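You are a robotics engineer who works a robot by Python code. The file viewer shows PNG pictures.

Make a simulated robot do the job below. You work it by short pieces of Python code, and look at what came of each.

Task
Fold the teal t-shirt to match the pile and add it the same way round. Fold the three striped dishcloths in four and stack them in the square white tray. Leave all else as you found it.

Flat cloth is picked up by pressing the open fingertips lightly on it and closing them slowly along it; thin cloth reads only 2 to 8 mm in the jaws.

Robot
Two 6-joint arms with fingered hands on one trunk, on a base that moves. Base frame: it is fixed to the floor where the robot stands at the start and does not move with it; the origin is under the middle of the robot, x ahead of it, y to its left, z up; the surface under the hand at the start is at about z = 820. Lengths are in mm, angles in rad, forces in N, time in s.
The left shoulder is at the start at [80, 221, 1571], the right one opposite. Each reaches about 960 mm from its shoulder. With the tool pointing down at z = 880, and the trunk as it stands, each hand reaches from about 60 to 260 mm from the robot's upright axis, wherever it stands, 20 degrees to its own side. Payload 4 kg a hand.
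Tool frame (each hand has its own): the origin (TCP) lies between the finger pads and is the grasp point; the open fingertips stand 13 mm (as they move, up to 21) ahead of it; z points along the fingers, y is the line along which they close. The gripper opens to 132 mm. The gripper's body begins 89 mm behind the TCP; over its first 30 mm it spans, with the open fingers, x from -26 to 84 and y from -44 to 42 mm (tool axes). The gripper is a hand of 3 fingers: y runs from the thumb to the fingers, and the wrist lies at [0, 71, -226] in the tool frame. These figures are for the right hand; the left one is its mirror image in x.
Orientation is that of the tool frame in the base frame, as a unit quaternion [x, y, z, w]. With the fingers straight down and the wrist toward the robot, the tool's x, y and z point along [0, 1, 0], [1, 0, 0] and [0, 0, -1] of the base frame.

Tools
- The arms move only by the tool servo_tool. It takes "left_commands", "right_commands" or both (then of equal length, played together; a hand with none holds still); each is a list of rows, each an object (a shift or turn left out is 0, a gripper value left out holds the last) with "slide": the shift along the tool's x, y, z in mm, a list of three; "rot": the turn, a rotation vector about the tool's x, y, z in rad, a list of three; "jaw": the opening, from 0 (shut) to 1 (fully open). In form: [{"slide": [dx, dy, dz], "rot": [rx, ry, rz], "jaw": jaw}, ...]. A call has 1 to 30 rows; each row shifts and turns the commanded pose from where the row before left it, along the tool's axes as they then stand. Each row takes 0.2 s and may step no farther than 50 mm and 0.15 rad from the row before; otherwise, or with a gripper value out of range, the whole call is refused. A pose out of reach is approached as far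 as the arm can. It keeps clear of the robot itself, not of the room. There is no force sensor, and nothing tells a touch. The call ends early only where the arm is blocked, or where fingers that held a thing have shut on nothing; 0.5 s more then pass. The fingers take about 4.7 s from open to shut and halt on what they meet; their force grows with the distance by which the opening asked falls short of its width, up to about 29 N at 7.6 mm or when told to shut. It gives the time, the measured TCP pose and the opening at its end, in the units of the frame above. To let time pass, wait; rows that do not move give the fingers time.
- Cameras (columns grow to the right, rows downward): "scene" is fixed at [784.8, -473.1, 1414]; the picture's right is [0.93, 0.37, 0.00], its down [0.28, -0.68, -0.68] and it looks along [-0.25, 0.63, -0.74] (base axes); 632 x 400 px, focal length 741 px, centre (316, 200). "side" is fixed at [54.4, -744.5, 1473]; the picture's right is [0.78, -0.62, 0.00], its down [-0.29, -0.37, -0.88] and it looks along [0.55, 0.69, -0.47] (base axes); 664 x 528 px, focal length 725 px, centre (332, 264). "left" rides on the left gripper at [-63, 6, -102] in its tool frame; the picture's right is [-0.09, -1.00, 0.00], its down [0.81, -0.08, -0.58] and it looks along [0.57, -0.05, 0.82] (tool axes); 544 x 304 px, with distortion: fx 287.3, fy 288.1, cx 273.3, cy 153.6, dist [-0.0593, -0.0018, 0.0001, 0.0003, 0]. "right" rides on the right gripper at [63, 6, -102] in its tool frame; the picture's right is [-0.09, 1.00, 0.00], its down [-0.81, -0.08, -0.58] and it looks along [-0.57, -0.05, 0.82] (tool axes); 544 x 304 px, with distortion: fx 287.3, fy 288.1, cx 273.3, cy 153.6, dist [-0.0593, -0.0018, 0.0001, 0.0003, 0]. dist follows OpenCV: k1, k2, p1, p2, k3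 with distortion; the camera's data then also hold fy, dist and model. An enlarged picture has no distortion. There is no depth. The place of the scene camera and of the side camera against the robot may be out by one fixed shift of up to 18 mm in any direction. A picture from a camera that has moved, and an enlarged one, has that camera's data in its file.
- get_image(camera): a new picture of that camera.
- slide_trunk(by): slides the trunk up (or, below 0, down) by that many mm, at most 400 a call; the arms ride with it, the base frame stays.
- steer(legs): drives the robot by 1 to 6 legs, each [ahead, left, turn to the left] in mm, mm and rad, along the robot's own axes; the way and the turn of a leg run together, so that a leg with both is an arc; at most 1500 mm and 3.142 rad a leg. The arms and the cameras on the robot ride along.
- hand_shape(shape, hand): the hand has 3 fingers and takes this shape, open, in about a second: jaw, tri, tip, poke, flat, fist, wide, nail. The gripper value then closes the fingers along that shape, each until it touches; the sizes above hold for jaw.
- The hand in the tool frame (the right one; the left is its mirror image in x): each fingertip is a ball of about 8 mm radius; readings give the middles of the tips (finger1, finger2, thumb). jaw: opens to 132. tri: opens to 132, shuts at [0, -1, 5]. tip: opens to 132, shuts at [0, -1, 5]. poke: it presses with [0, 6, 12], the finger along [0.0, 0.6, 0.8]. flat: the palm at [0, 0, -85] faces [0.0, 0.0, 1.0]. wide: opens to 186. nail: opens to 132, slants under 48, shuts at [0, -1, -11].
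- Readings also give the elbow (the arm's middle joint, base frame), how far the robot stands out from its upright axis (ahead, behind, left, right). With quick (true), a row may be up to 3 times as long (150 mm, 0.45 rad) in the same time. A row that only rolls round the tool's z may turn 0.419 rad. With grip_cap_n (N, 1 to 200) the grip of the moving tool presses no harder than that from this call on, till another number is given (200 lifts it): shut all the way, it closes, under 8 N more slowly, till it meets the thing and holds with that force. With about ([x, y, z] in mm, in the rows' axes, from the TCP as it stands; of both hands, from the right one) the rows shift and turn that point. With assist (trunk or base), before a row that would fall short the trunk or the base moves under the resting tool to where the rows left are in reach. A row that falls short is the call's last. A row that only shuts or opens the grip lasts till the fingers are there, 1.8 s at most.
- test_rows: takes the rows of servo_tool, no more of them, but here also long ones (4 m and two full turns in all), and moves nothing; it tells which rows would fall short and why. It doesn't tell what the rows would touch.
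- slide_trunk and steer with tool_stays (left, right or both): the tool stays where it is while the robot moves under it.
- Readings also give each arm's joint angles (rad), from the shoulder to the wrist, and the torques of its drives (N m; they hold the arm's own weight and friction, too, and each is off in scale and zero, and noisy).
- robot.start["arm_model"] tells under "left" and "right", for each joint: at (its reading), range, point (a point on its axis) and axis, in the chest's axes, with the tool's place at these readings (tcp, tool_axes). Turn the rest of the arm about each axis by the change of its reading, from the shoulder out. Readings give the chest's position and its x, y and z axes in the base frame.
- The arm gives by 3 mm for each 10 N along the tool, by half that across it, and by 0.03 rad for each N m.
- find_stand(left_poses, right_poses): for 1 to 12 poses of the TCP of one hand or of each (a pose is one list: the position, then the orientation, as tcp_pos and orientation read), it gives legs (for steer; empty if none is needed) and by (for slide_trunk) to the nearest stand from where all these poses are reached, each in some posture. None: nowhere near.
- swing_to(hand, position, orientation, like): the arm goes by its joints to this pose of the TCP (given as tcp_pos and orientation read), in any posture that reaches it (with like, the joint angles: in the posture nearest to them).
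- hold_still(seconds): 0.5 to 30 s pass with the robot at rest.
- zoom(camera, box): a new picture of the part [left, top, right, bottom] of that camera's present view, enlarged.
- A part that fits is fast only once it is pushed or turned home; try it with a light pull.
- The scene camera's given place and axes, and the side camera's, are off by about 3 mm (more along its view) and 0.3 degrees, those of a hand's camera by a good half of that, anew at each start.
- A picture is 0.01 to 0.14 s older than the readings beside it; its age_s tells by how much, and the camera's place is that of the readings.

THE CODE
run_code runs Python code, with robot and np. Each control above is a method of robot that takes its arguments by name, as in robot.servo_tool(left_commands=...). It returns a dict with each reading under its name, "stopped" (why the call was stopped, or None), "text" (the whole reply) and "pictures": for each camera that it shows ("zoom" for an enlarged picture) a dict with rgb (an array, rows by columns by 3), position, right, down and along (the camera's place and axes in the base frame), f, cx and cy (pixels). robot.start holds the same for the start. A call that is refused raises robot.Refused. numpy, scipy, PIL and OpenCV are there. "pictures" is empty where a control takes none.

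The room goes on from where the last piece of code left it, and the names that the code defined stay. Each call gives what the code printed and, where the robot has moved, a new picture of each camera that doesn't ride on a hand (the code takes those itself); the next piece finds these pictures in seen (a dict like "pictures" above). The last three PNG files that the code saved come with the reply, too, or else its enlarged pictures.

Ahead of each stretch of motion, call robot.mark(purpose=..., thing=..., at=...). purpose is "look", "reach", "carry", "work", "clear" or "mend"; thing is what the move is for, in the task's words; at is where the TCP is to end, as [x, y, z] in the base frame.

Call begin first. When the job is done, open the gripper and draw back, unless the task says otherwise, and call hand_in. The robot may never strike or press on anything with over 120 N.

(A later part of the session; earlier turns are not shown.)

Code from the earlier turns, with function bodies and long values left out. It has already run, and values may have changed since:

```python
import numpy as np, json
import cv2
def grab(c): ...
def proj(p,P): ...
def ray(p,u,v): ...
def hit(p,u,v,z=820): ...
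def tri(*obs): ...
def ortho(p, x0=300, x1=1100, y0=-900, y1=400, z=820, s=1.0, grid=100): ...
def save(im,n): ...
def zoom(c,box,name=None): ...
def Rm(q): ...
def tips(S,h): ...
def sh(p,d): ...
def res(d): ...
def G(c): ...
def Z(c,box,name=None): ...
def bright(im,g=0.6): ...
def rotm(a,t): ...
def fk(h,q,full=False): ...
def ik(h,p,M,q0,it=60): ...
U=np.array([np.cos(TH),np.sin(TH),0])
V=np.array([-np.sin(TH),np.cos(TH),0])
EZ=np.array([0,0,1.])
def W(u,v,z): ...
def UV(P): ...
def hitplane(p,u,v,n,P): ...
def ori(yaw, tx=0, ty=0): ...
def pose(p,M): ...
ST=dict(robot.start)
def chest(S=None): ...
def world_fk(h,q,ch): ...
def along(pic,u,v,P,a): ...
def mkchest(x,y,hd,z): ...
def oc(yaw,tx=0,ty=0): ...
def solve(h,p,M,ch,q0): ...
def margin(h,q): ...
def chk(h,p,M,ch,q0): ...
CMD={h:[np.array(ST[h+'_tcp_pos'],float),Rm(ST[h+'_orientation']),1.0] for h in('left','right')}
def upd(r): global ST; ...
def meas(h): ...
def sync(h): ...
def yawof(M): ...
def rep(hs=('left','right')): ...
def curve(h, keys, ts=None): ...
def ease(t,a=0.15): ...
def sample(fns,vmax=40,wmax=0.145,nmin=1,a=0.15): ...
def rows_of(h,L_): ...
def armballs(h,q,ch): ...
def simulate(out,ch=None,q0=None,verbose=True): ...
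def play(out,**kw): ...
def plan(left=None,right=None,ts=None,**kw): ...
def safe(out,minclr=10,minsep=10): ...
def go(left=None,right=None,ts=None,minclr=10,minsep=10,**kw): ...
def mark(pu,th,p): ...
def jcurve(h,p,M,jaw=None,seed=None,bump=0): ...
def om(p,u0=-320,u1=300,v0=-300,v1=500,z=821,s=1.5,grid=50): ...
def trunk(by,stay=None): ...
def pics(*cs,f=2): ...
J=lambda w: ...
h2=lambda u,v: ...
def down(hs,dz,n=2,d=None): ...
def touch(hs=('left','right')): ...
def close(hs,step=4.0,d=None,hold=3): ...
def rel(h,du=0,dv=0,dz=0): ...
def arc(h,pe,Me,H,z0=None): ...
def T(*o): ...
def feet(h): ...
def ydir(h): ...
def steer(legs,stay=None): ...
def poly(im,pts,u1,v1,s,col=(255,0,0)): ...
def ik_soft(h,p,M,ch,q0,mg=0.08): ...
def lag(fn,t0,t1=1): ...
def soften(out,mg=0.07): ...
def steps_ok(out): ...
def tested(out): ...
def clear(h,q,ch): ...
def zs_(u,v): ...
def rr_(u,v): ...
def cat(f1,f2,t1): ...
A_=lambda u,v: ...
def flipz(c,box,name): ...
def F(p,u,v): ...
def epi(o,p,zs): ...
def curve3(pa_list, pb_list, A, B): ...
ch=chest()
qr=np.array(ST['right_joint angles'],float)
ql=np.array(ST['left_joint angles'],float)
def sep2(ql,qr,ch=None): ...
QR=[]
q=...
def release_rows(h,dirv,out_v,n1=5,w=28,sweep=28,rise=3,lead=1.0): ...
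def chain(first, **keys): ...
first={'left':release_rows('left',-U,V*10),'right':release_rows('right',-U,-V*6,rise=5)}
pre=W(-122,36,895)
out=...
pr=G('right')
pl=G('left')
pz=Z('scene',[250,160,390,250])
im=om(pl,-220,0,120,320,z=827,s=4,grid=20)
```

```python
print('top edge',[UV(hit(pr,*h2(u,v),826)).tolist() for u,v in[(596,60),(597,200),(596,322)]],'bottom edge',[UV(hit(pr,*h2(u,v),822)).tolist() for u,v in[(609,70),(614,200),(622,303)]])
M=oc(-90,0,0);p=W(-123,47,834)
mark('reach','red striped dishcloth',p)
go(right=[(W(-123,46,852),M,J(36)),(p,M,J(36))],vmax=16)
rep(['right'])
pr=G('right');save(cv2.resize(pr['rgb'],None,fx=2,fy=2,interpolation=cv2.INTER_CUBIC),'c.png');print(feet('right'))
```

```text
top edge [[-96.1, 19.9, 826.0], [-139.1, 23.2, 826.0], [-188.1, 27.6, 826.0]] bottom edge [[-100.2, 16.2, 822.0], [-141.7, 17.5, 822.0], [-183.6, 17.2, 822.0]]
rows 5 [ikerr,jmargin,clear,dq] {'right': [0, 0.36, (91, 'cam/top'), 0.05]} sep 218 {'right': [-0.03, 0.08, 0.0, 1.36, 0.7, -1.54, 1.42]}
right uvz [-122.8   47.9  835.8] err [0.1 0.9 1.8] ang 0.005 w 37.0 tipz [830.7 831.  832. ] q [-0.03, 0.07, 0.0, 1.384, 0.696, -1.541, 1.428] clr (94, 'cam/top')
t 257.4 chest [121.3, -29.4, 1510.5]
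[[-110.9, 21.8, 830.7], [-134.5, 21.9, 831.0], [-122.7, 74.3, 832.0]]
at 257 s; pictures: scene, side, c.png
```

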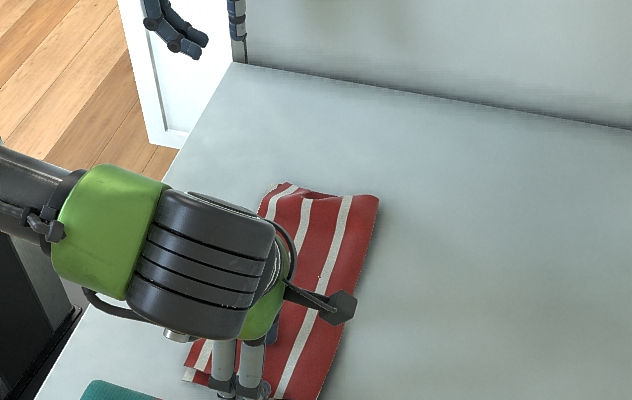

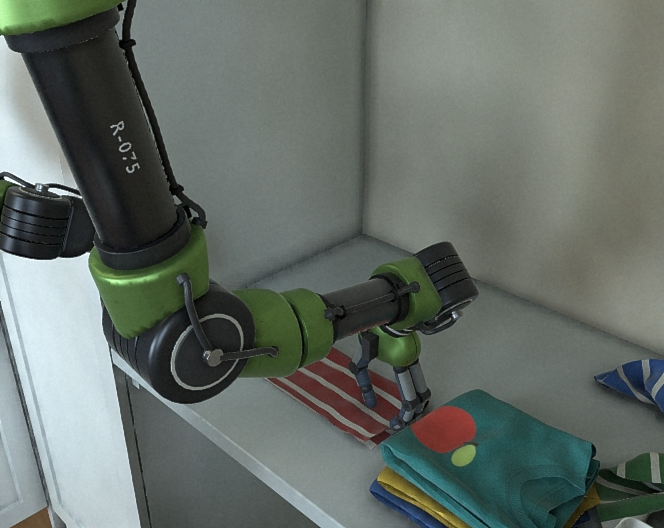

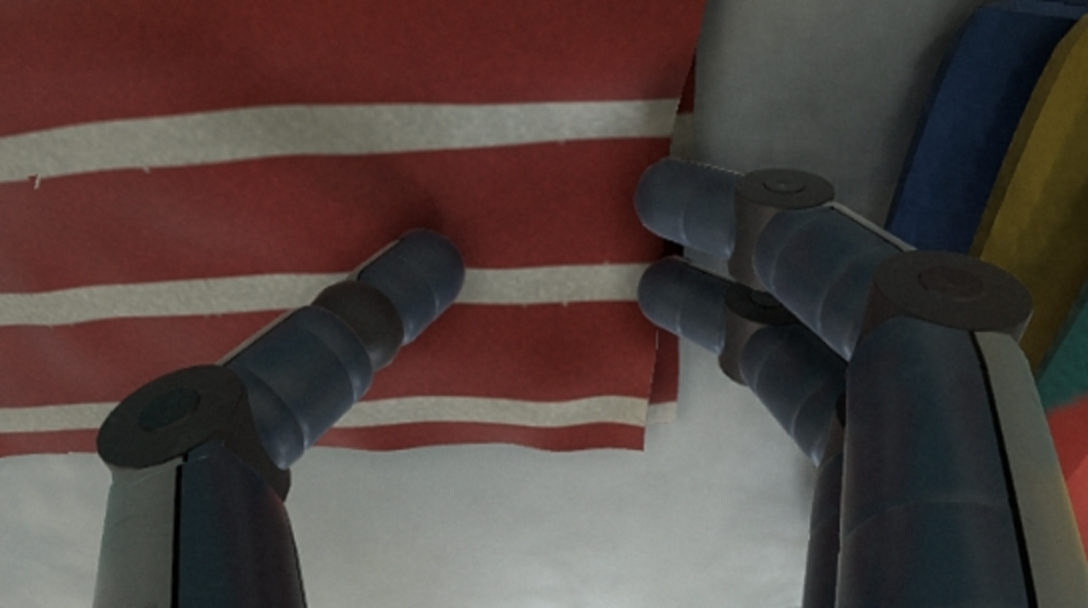

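```python
def tt(h):
    p,M=meas(h);return [(M.T@(np.array(t)-p)).round(1).tolist() for t in tips(ST,h)]
close(['right'],d={'right':V*6-EZ*3})
rep(['right']);print(tt('right'))
pr=G('right');save(cv2.resize(pr['rgb'],None,fx=2,fy=2,interpolation=cv2.INTER_CUBIC),'c.png')
ps=Z('side',[330,370,450,460]);save(ps['rgb'],'b.png')
```

```text
right uvz [-122.6   53.9  832.4] err [0.2 1.  1.4] ang 0.004 w 9.5 tipz [830.3 830.3 832.5] q [-0.044, 0.072, 0.0, 1.374, 0.698, -1.522, 1.431] clr (92, 'cam/top')
t 260.5 chest [121.1, -29.4, 1510.4]
[[11.5, 4.5, 2.1], [-11.7, 4.8, 2.1], [-0.1, -5.4, -0.1]]
at 261 s; pictures: scene, side, c.png, b.png
```

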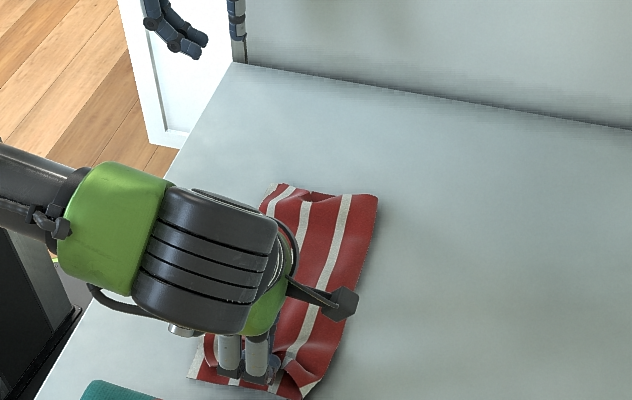

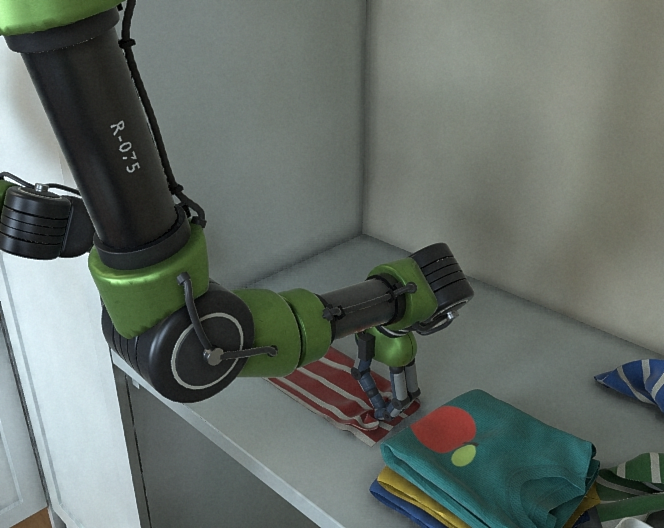

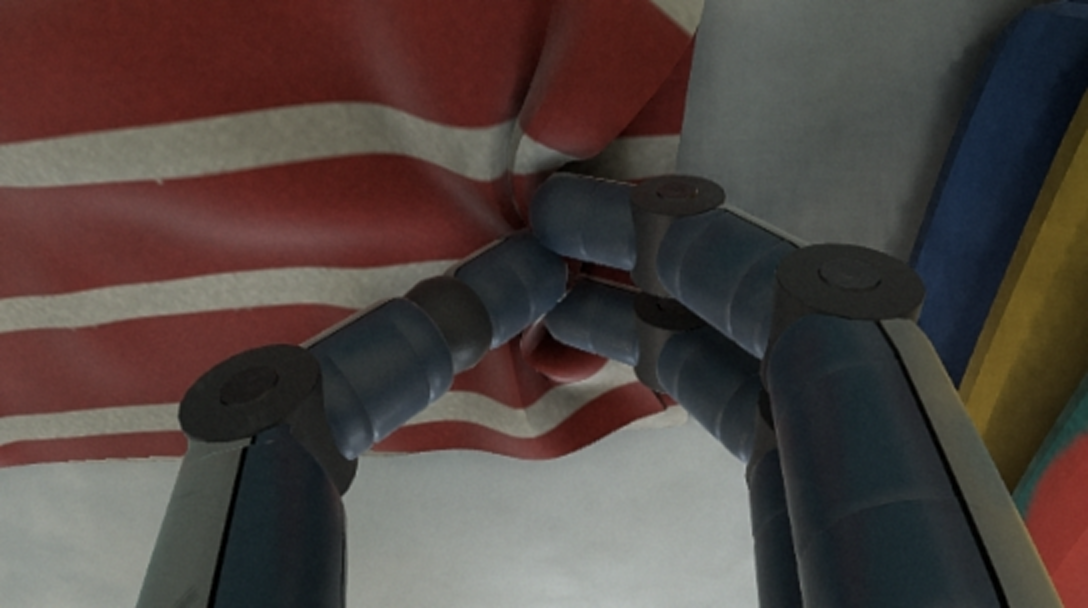

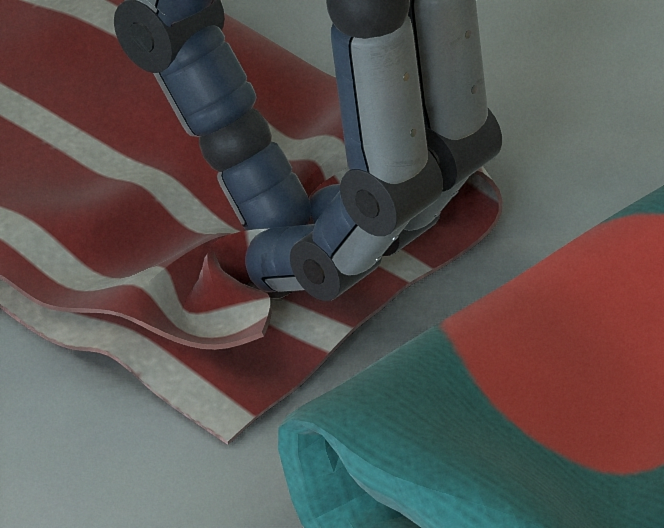

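```python
print([UV(hit(ps,u,v,822)).tolist() for u,v in[(228,442),(352,330),(430,268)]])
M=oc(-90,0,0)
mark('mend','red striped dishcloth',W(-123,50,834))
rows=[(W(-123,53,833),M,J(13)),(W(-123,53,834),M,J(18)),(W(-123,52,835),M,J(23)),(W(-123,51,835.5),M,J(28)),(W(-123,50,838),M,J(33)),(W(-123,49,844),M,J(38)),(W(-123,48,846),M,J(42))]
play({'right':rows})
rep(['right']);print(feet('right'))
pr=G('right');save(cv2.resize(pr['rgb'],None,fx=2,fy=2,interpolation=cv2.INTER_CUBIC),'c.png')
ps=Z('side',[330,370,450,460]);save(ps['rgb'],'b.png')
```

```text
[[-182.8, 20.4, 822.0], [-131.6, 25.3, 822.0], [-99.9, 26.5, 822.0]]
right uvz [-122.8   49.   846.8] err [0.  1.  0.8] ang 0.004 w 41.6 tipz [841.6 841.4 842.5] q [-0.031, 0.063, 0.0, 1.426, 0.696, -1.564, 1.452] clr (106, 'cam/top')
t 262.7 chest [121.1, -29.3, 1510.4]
[[-111.3, 19.4, 841.6], [-134.7, 20.0, 841.4], [-122.5, 78.7, 842.5]]
at 263 s; pictures: scene, side, c.png, b.png
```

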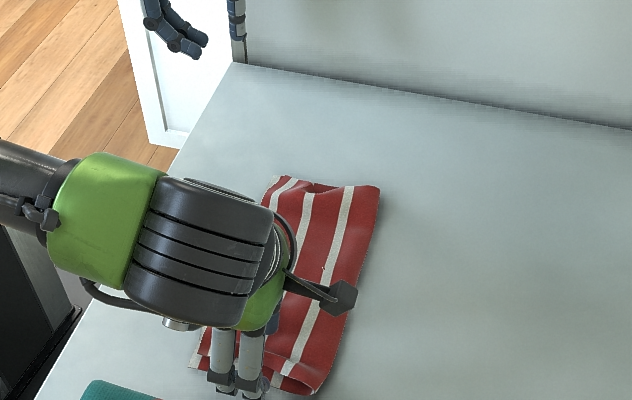

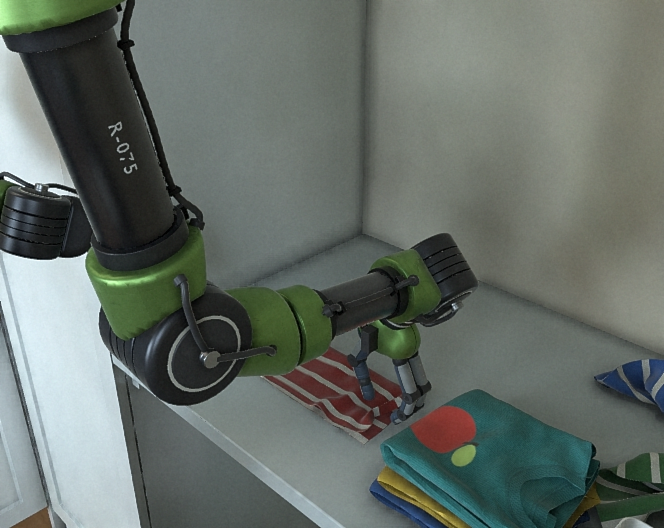

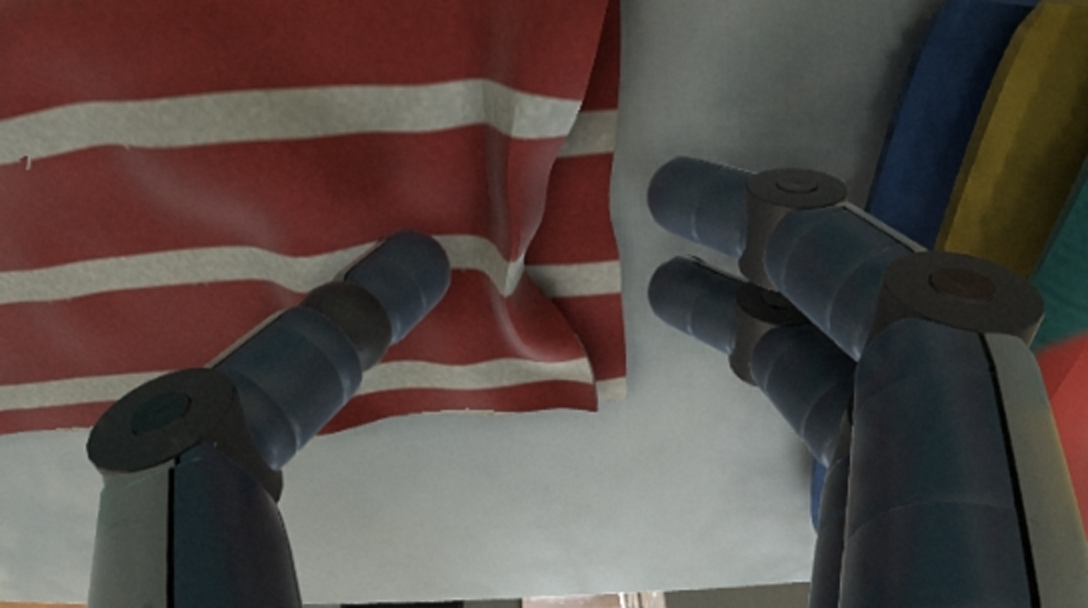

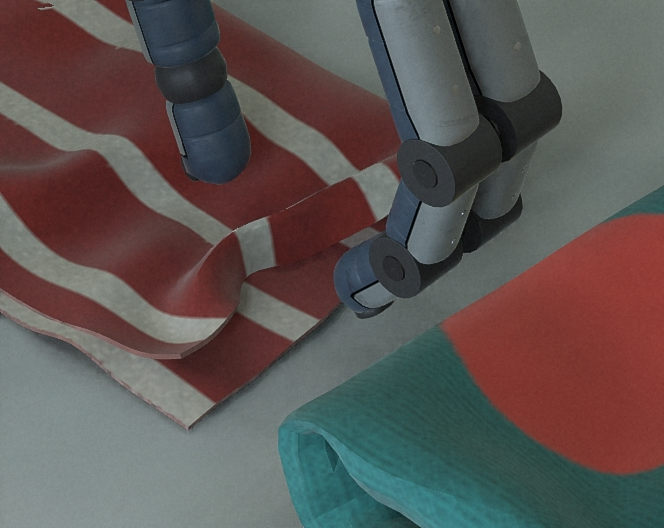

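```python
E=[UV(hit(pr,*h2(u,v),822)) for u,v in[(619,110),(611,215),(620,275),(625,395)]];print(E)
print('top',[UV(hit(pr,*h2(u,v),z)).tolist() for u,v,z in[(582,102,830),(527,265,832),(597,410,828)]])
ve=np.mean([E[1][1],E[2][1]])
w=34;vc=ve+2+w/2+8.5-1
M=oc(-90,0,0);p=W(-124,vc,832.5);print(UV(p))
mark('reach','red striped dishcloth',p)
go(right=[(W(-124,vc,845),M,J(w)),(p,M,J(w))],vmax=9)
rep(['right']);print(feet('right'))
pr=G('right');save(cv2.resize(pr['rgb'],None,fx=2,fy=2,interpolation=cv2.INTER_CUBIC),'c.png')
```

```text
[array([-97.2,  31. , 822. ]), array([-122.5,   33.6,  822. ]), array([-139.9,   31.8,  822. ]), array([-182.9,   31.1,  822. ])]
top [[-92.5, 39.2, 830.0], [-128.7, 54.6, 832.0], [-182.3, 40.0, 828.0]]
[-124.    59.2  832.5]
rows 4 [ikerr,jmargin,clear,dq] {'right': [0, 0.46, (90, 'cam/top'), 0.03]} sep 216 {'right': [-0.06, 0.08, 0.0, 1.36, 0.7, -1.51, 1.44]}
right uvz [-124.    60.1  834.9] err [-0.1  0.9  2.4] ang 0.005 w 35.3 tipz [828.9 829.7 830.7] q [-0.058, 0.066, 0.0, 1.386, 0.702, -1.52, 1.447] clr (94, 'cam/top')
t 264.1 chest [120.5, -29.2, 1510.5]
[[-112.2, 36.0, 828.9], [-136.1, 35.4, 829.7], [-123.9, 86.2, 830.7]]
at 264 s; pictures: scene, side, c.png
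```

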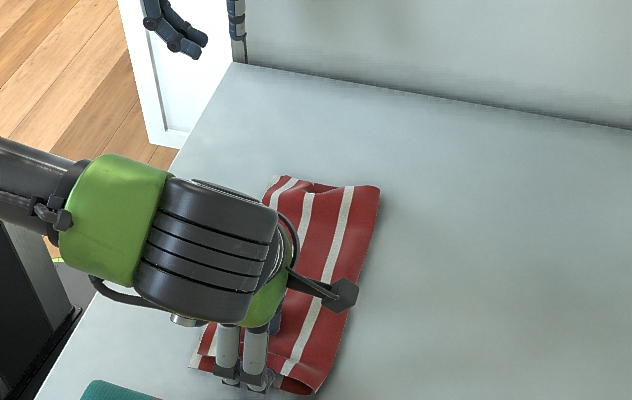

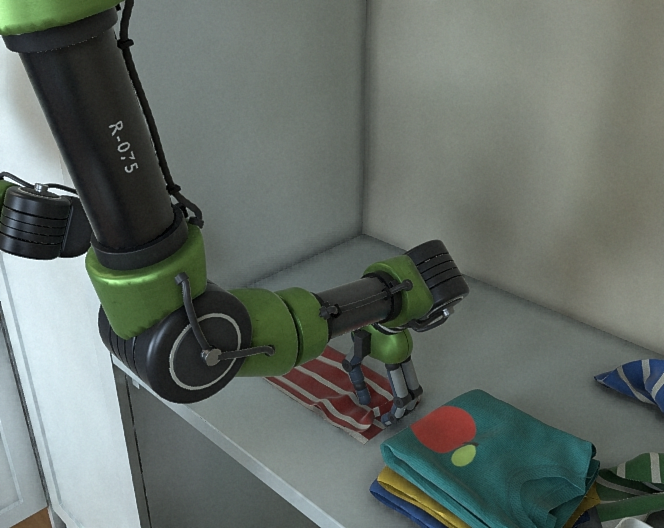

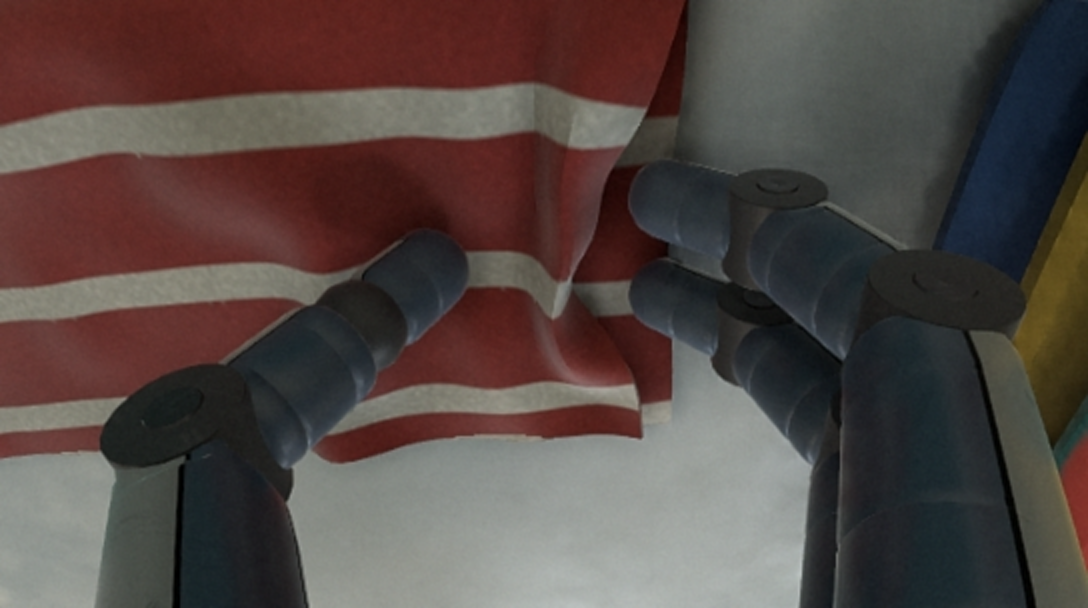

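```python
close(['right'],d={'right':V*14-EZ*2.5})
rep(['right']);print(tt('right'))
pr=G('right');save(cv2.resize(pr['rgb'],None,fx=2,fy=2,interpolation=cv2.INTER_CUBIC),'c.png')
ps=Z('side',[320,360,440,450]);save(ps['rgb'],'b.png')
```

```text
right uvz [-123.5   73.9  832. ] err [0.4 0.8 2. ] ang 0.003 w 11.9 tipz [828.7 829.4 835.1] q [-0.094, 0.066, 0.0, 1.377, 0.702, -1.491, 1.471] clr (90, 'cam/top')
t 266.0 chest [121.0, -29.3, 1510.5]
[[12.0, 7.5, 3.3], [-11.8, 8.5, 2.6], [0.1, -4.8, -3.1]]
at 266 s; pictures: scene, side, c.png, b.png
```

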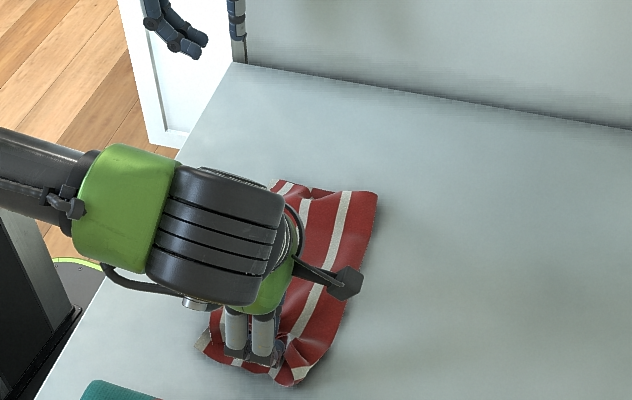

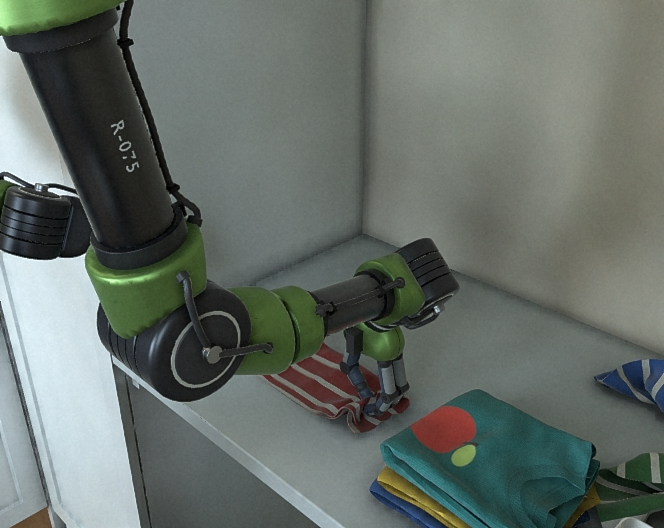

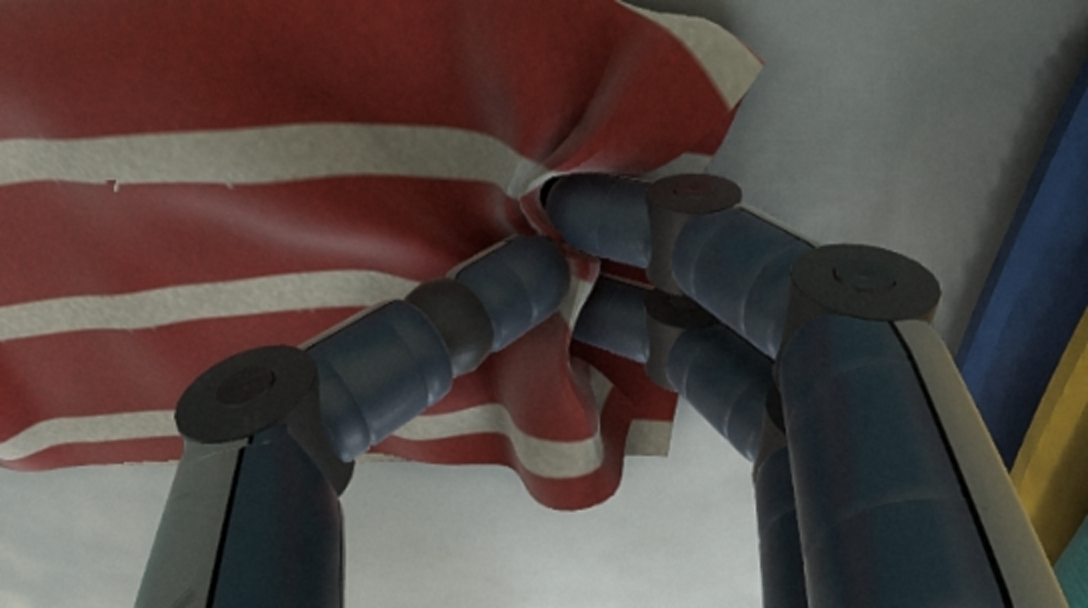

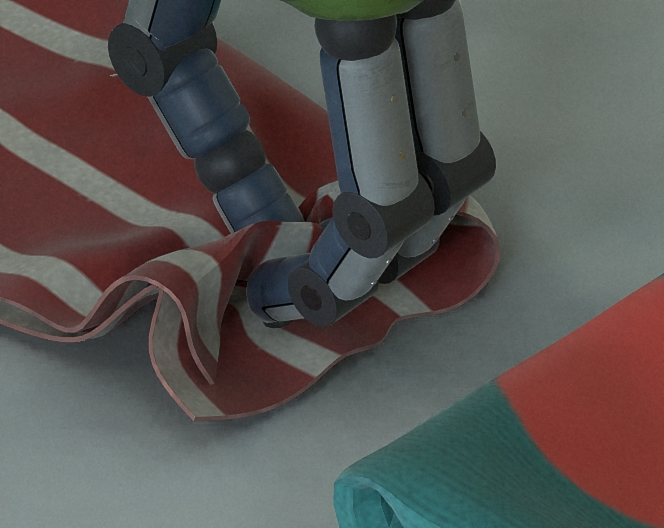

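```python
k=[(W(-123,92,872),oc(-90,-4,0),0),(W(-122,135,897),oc(-90,-12,0),0)]
mark('work','red striped dishcloth',k[-1][0])
go(right=k,vmax=18)
rep(['right']);print(tt('right'))
pr=G('right');save(cv2.resize(pr['rgb'],None,fx=2,fy=2,interpolation=cv2.INTER_CUBIC),'c.png')
ps=Z('side',[270,300,440,440]);save(ps['rgb'],'b.png')
pl=Z('left',[230,100,400,300]);save(cv2.resize(pl['rgb'],None,fx=2,fy=2,interpolation=cv2.INTER_CUBIC),'a.png')
```

```text
rows 7 [ikerr,jmargin,clear,dq] {'right': [0, 0.46, (95, 'cam/top'), 0.07]} sep 183 {'right': [-0.36, 0.09, 0.0, 1.57, 0.48, -1.54, 1.82]}
right uvz [-122.   136.   897.9] err [-0.2  1.   0.9] ang 0.003 w 10.2 tipz [896.2 897.1 897.5] q [-0.365, 0.075, 0.0, 1.588, 0.475, -1.539, 1.829] clr (155, 'cam/top')
t 268.5 chest [121.2, -28.9, 1510.4]
[[12.0, 7.5, 3.3], [-11.8, 8.5, 2.6], [0.2, -4.2, -0.5]]
at 269 s; pictures: scene, side, c.png, b.png, a.png
```

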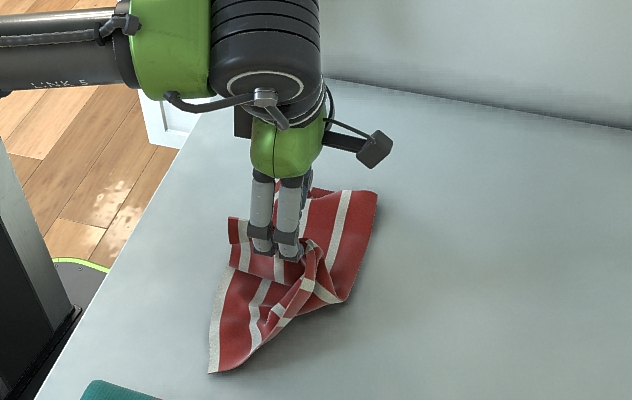

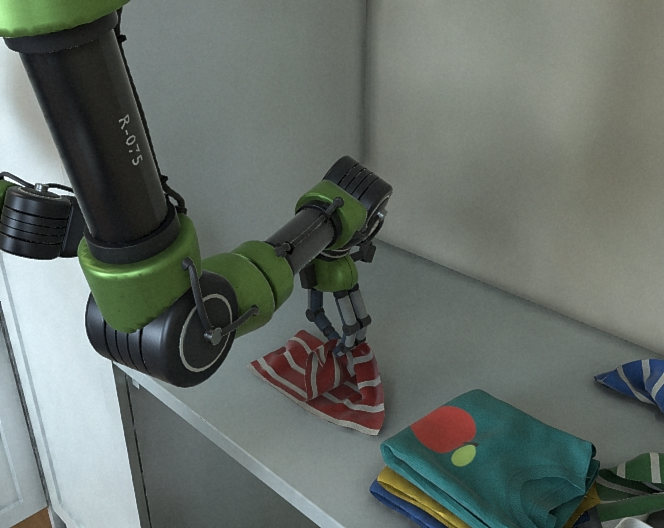

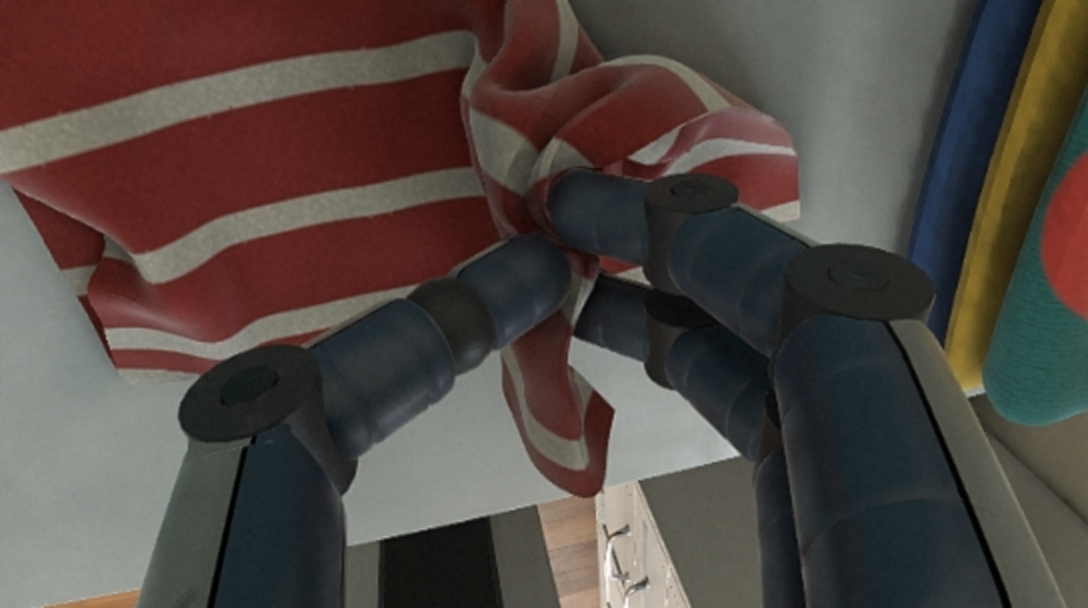

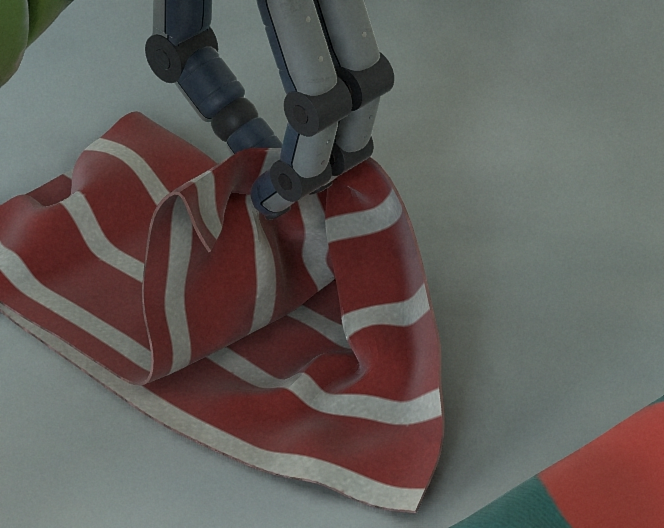

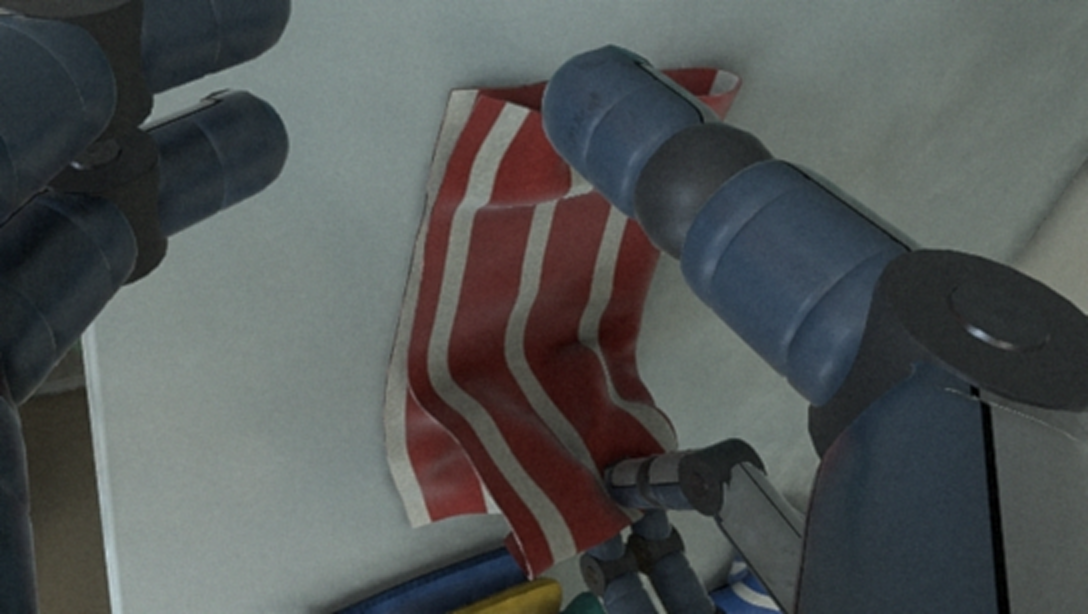

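```python
k=[(W(-121,92,880),oc(-90,-2,0),0),(W(-121,62,848),oc(-90,10,0),0)]
mark('mend','red striped dishcloth',k[-1][0])
go(right=k,vmax=18)
rep(['right']);print(tt('right'))
pr=G('right');save(cv2.resize(pr['rgb'],None,fx=2,fy=2,interpolation=cv2.INTER_CUBIC),'c.png')
ps=Z('side',[270,310,440,450]);save(ps['rgb'],'b.png')
```

```text
rows 7 [ikerr,jmargin,clear,dq] {'right': [0, 0.41, (102, 'cam/top'), 0.08]} sep 193 {'right': [0.03, 0.1, 0.0, 1.34, 0.86, -1.6, 1.37]}
right uvz [-121.4   62.3  849. ] err [-0.4  0.2  1. ] ang 0.004 w 10.2 tipz [844.5 844.9 850.2] q [0.03, 0.08, 0.0, 1.365, 0.86, -1.602, 1.374] clr (105, 'cam/top')
t 270.6 chest [121.2, -29.3, 1510.4]
[[12.0, 7.5, 3.3], [-11.8, 8.5, 2.6], [0.2, -4.2, -0.5]]
at 271 s; pictures: scene, side, c.png, b.png
```

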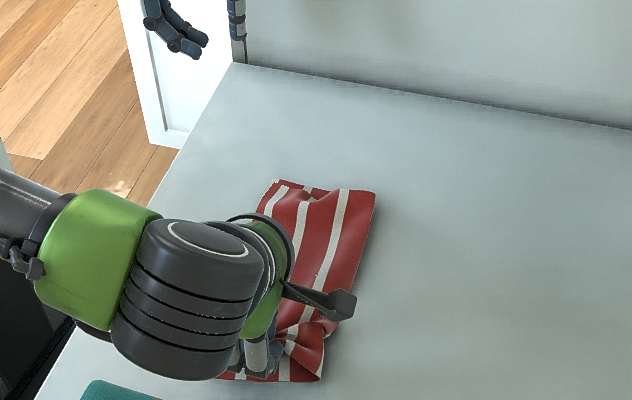

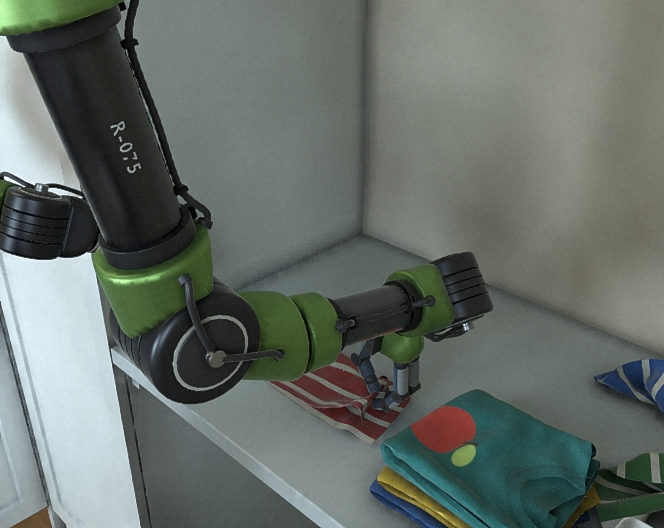

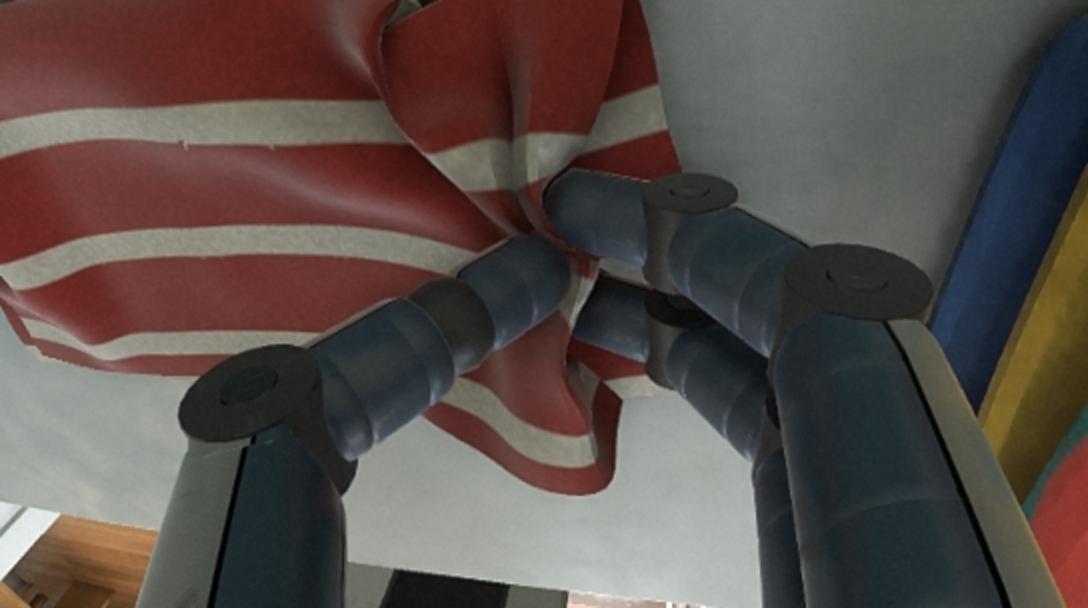

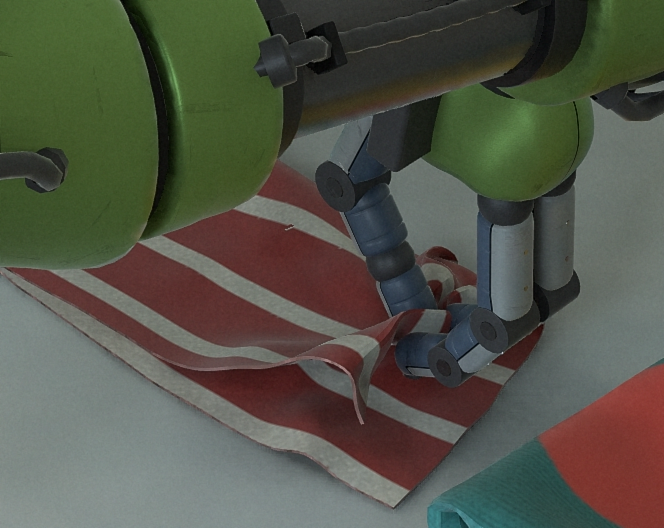

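```python
first={'right':release_rows('right',-V,U*0,n1=4,w=28,sweep=14,rise=8)}
preL=W(-75,70,905)
mark('mend','red striped dishcloth',preL)
old={h:list(CMD[h]) for h in CMD}
CMD['right']=list(first['right'][-1])
fr=curve('right',[(W(-118,25,905),oc(-95,5,-8),J(50)),(W(-90,-60,1010),oc(-115,0,-35),J(70))],ts=[.3,1])
fl=lag(curve('left',[(W(-170,200,950),oc(-178,10,5),J(26)),(preL,oc(-178,0,0),J(26))]),0.15)
o2=sample({'left':fl,'right':fr},vmax=40)
CMD.update(old)
out={'right':first['right']+o2['right'],'left':[tuple(CMD['left'])]*len(first['right'])+o2['left']}
ok=safe(out);print(ok)
```

```text
rows 25 [ikerr,jmargin,clear,dq] {'right': [7, 0.0, (54, 'palm/top'), 0.06], 'left': [0, 0.41, (30, 'cam/left'), 0.15]} sep 47 {'right': [0.23, 0.5, 0.0, 1.17, 0.86, -2.01, 2.13], 'left': [-0.75, 0.35, 0.0, 1.22, -0.58, -1.16, -2.11]}
False
at 271 s; pictures: none, as the robot has not moved
```

```python
old={h:list(CMD[h]) for h in CMD}
CMD['right']=list(first['right'][-1])
fr=curve('right',[(W(-118,25,905),oc(-97,8,-8),J(50)),(W(-90,-45,990),oc(-135,5,-38),J(70))],ts=[.3,1])
fl=lag(curve('left',[(W(-170,200,950),oc(-178,10,5),J(26)),(preL,oc(-178,0,0),J(26))]),0.1)
o2=sample({'left':fl,'right':fr},vmax=45)
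CMD.update(old)
out={'right':first['right']+o2['right'],'left':[tuple(CMD['left'])]*len(first['right'])+o2['left']}
if safe(out): play(out)
rep()
pl=G('left');save(cv2.resize(pl['rgb'],None,fx=2,fy=2,interpolation=cv2.INTER_CUBIC),'a.png')
pr=G('right');save(cv2.resize(pr['rgb'],None,fx=2,fy=2,interpolation=cv2.INTER_CUBIC),'b.png')
ps=Z('side',[270,310,440,450]);save(ps['rgb'],'c.png')
```

```text
rows 22 [ikerr,jmargin,clear,dq] {'right': [0, 0.19, (54, 'palm/top'), 0.09], 'left': [0, 0.41, (30, 'cam/left'), 0.17]} sep 53 {'right': [0.31, 0.38, 0.0, 1.24, 0.99, -1.81, 2.31], 'left': [-0.75, 0.35, 0.0, 1.22, -0.58, -1.16, -2.11]}
left uvz [-75.2  70.2 905.6] err [-0.2  0.2  0.6] ang 0.005 w 26.1 tipz [900.4 901.1 901.2] q [-0.752, 0.326, 0.0, 1.255, -0.581, -1.169, -2.115] clr (79, 'elbow/left')
right uvz [-90.3 -44.8 990.6] err [-0.4  0.1  0.6] ang 0.002 w 69.3 tipz [974.9 990.  991.1] q [0.312, 0.367, 0.0, 1.285, 0.995, -1.82, 2.323] clr (164, 'palm/top')
t 276.4 chest [123.4, -31.7, 1510.4]
at 276 s; pictures: scene, side, a.png, b.png, c.png
```

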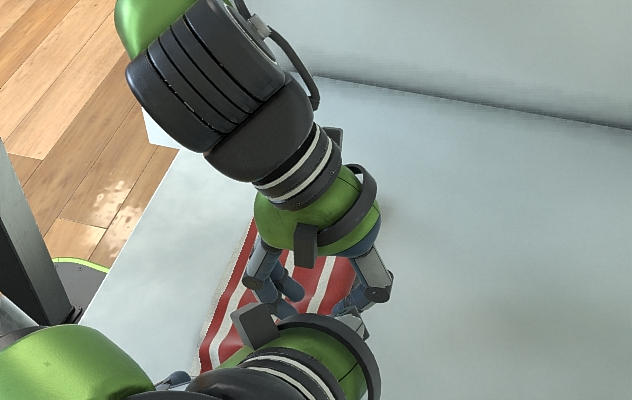

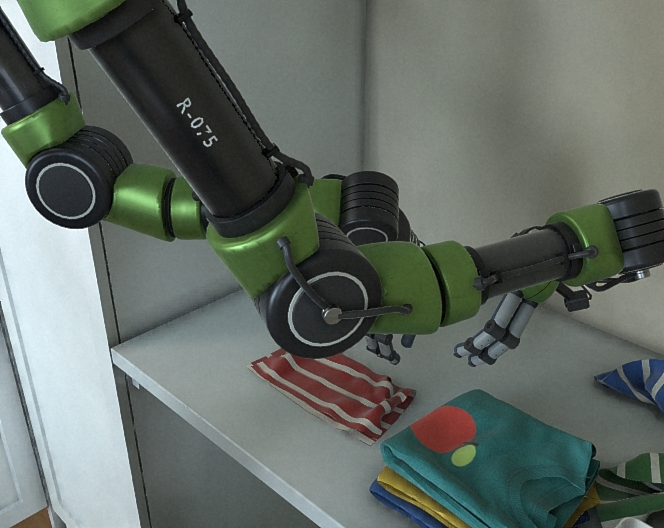

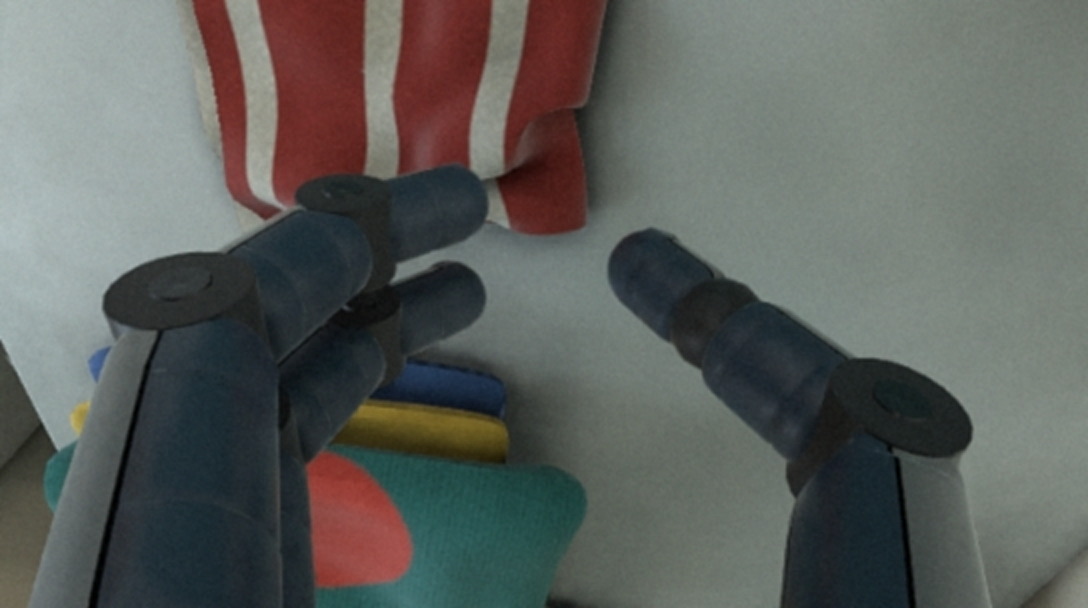

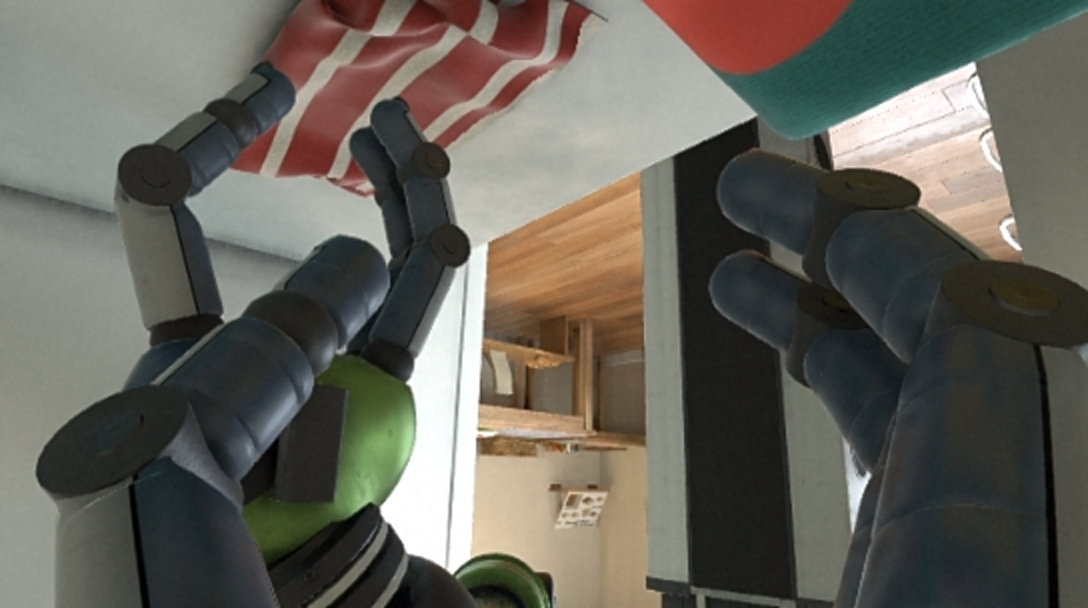

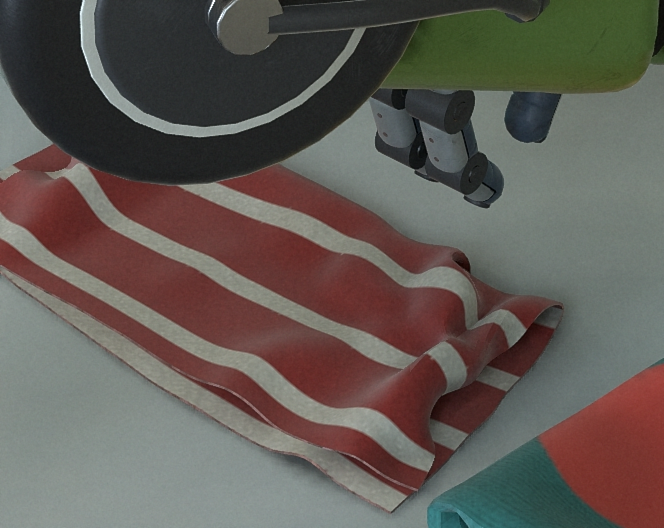

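```python
print('nose end',T((ps,562,306),(pl,*h2(586,226))))
print('stripe5 far end',T((ps,516,316),(pl,*h2(511,230))))
for u,v,z in[(586,226,829),(584,170,829),(576,112,829),(587,104,829),(600,20,829),(545,236,835)]: print(UV(hit(pl,*h2(u,v),z)))
pz=Z('left',[220,20,330,140]);save(cv2.resize(pz['rgb'],None,fx=2,fy=2,interpolation=cv2.INTER_CUBIC),'a.png')
pz=Z('side',[380,372,426,412]);save(pz['rgb'],'b.png')
```

```text
nose end (array([-58.4,  45.9, 831. ]), [0.3, 0.3])
stripe5 far end (array([-84.3,  46.7, 840.5]), [0.6, 0.6])
[-58.4  45.1 829. ]
[-62.4  65.  829. ]
[-67.8  83.2 829. ]
[-64.8  86.  829. ]
[-65.  109.9 829. ]
[-72.3  42.6 835. ]
at 276 s; pictures: a.png, b.png
```

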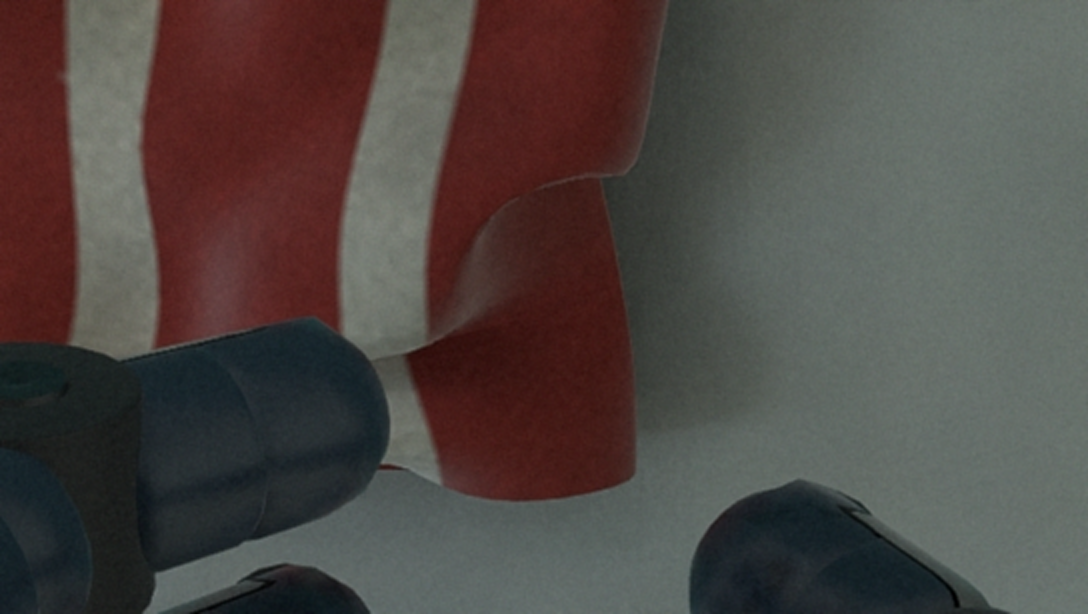

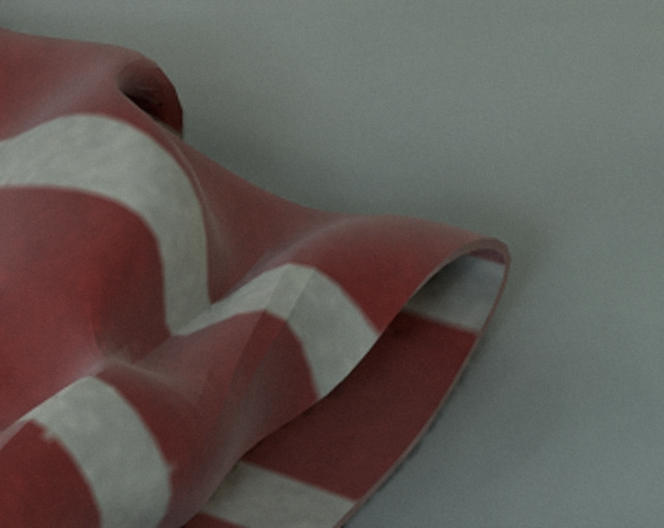

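```python
M=oc(-178,0,0);p=W(-67,63,833)
mark('reach','red striped dishcloth',p)
go(left=[(W(-66,63,858),M,J(26)),(p,M,J(26))],vmax=16)
rep(['left']);print(feet('left'))
pl=G('left');save(cv2.resize(pl['rgb'],None,fx=2,fy=2,interpolation=cv2.INTER_CUBIC),'a.png')
pz=Z('side',[370,360,436,420]);save(pz['rgb'],'b.png')
```

```text
rows 6 [ikerr,jmargin,clear,dq] {'left': [0, 0.83, (82, 'elbow/left'), 0.07]} sep 42 {'left': [-0.75, 0.44, 0.0, 0.86, -0.67, -0.94, -1.93]}
left uvz [-67.6  62.8 835.6] err [-0.6 -0.3  2.6] ang 0.006 w 26.3 tipz [830.4 831.  831.2] q [-0.749, 0.419, 0.0, 0.902, -0.663, -0.955, -1.948] clr (86, 'upper/left')
t 278.2 chest [122.4, -31.4, 1510.5]
[[-89.0, 75.0, 830.4], [-87.1, 50.6, 831.0], [-45.4, 62.9, 831.2]]
at 278 s; pictures: scene, side, a.png, b.png
```

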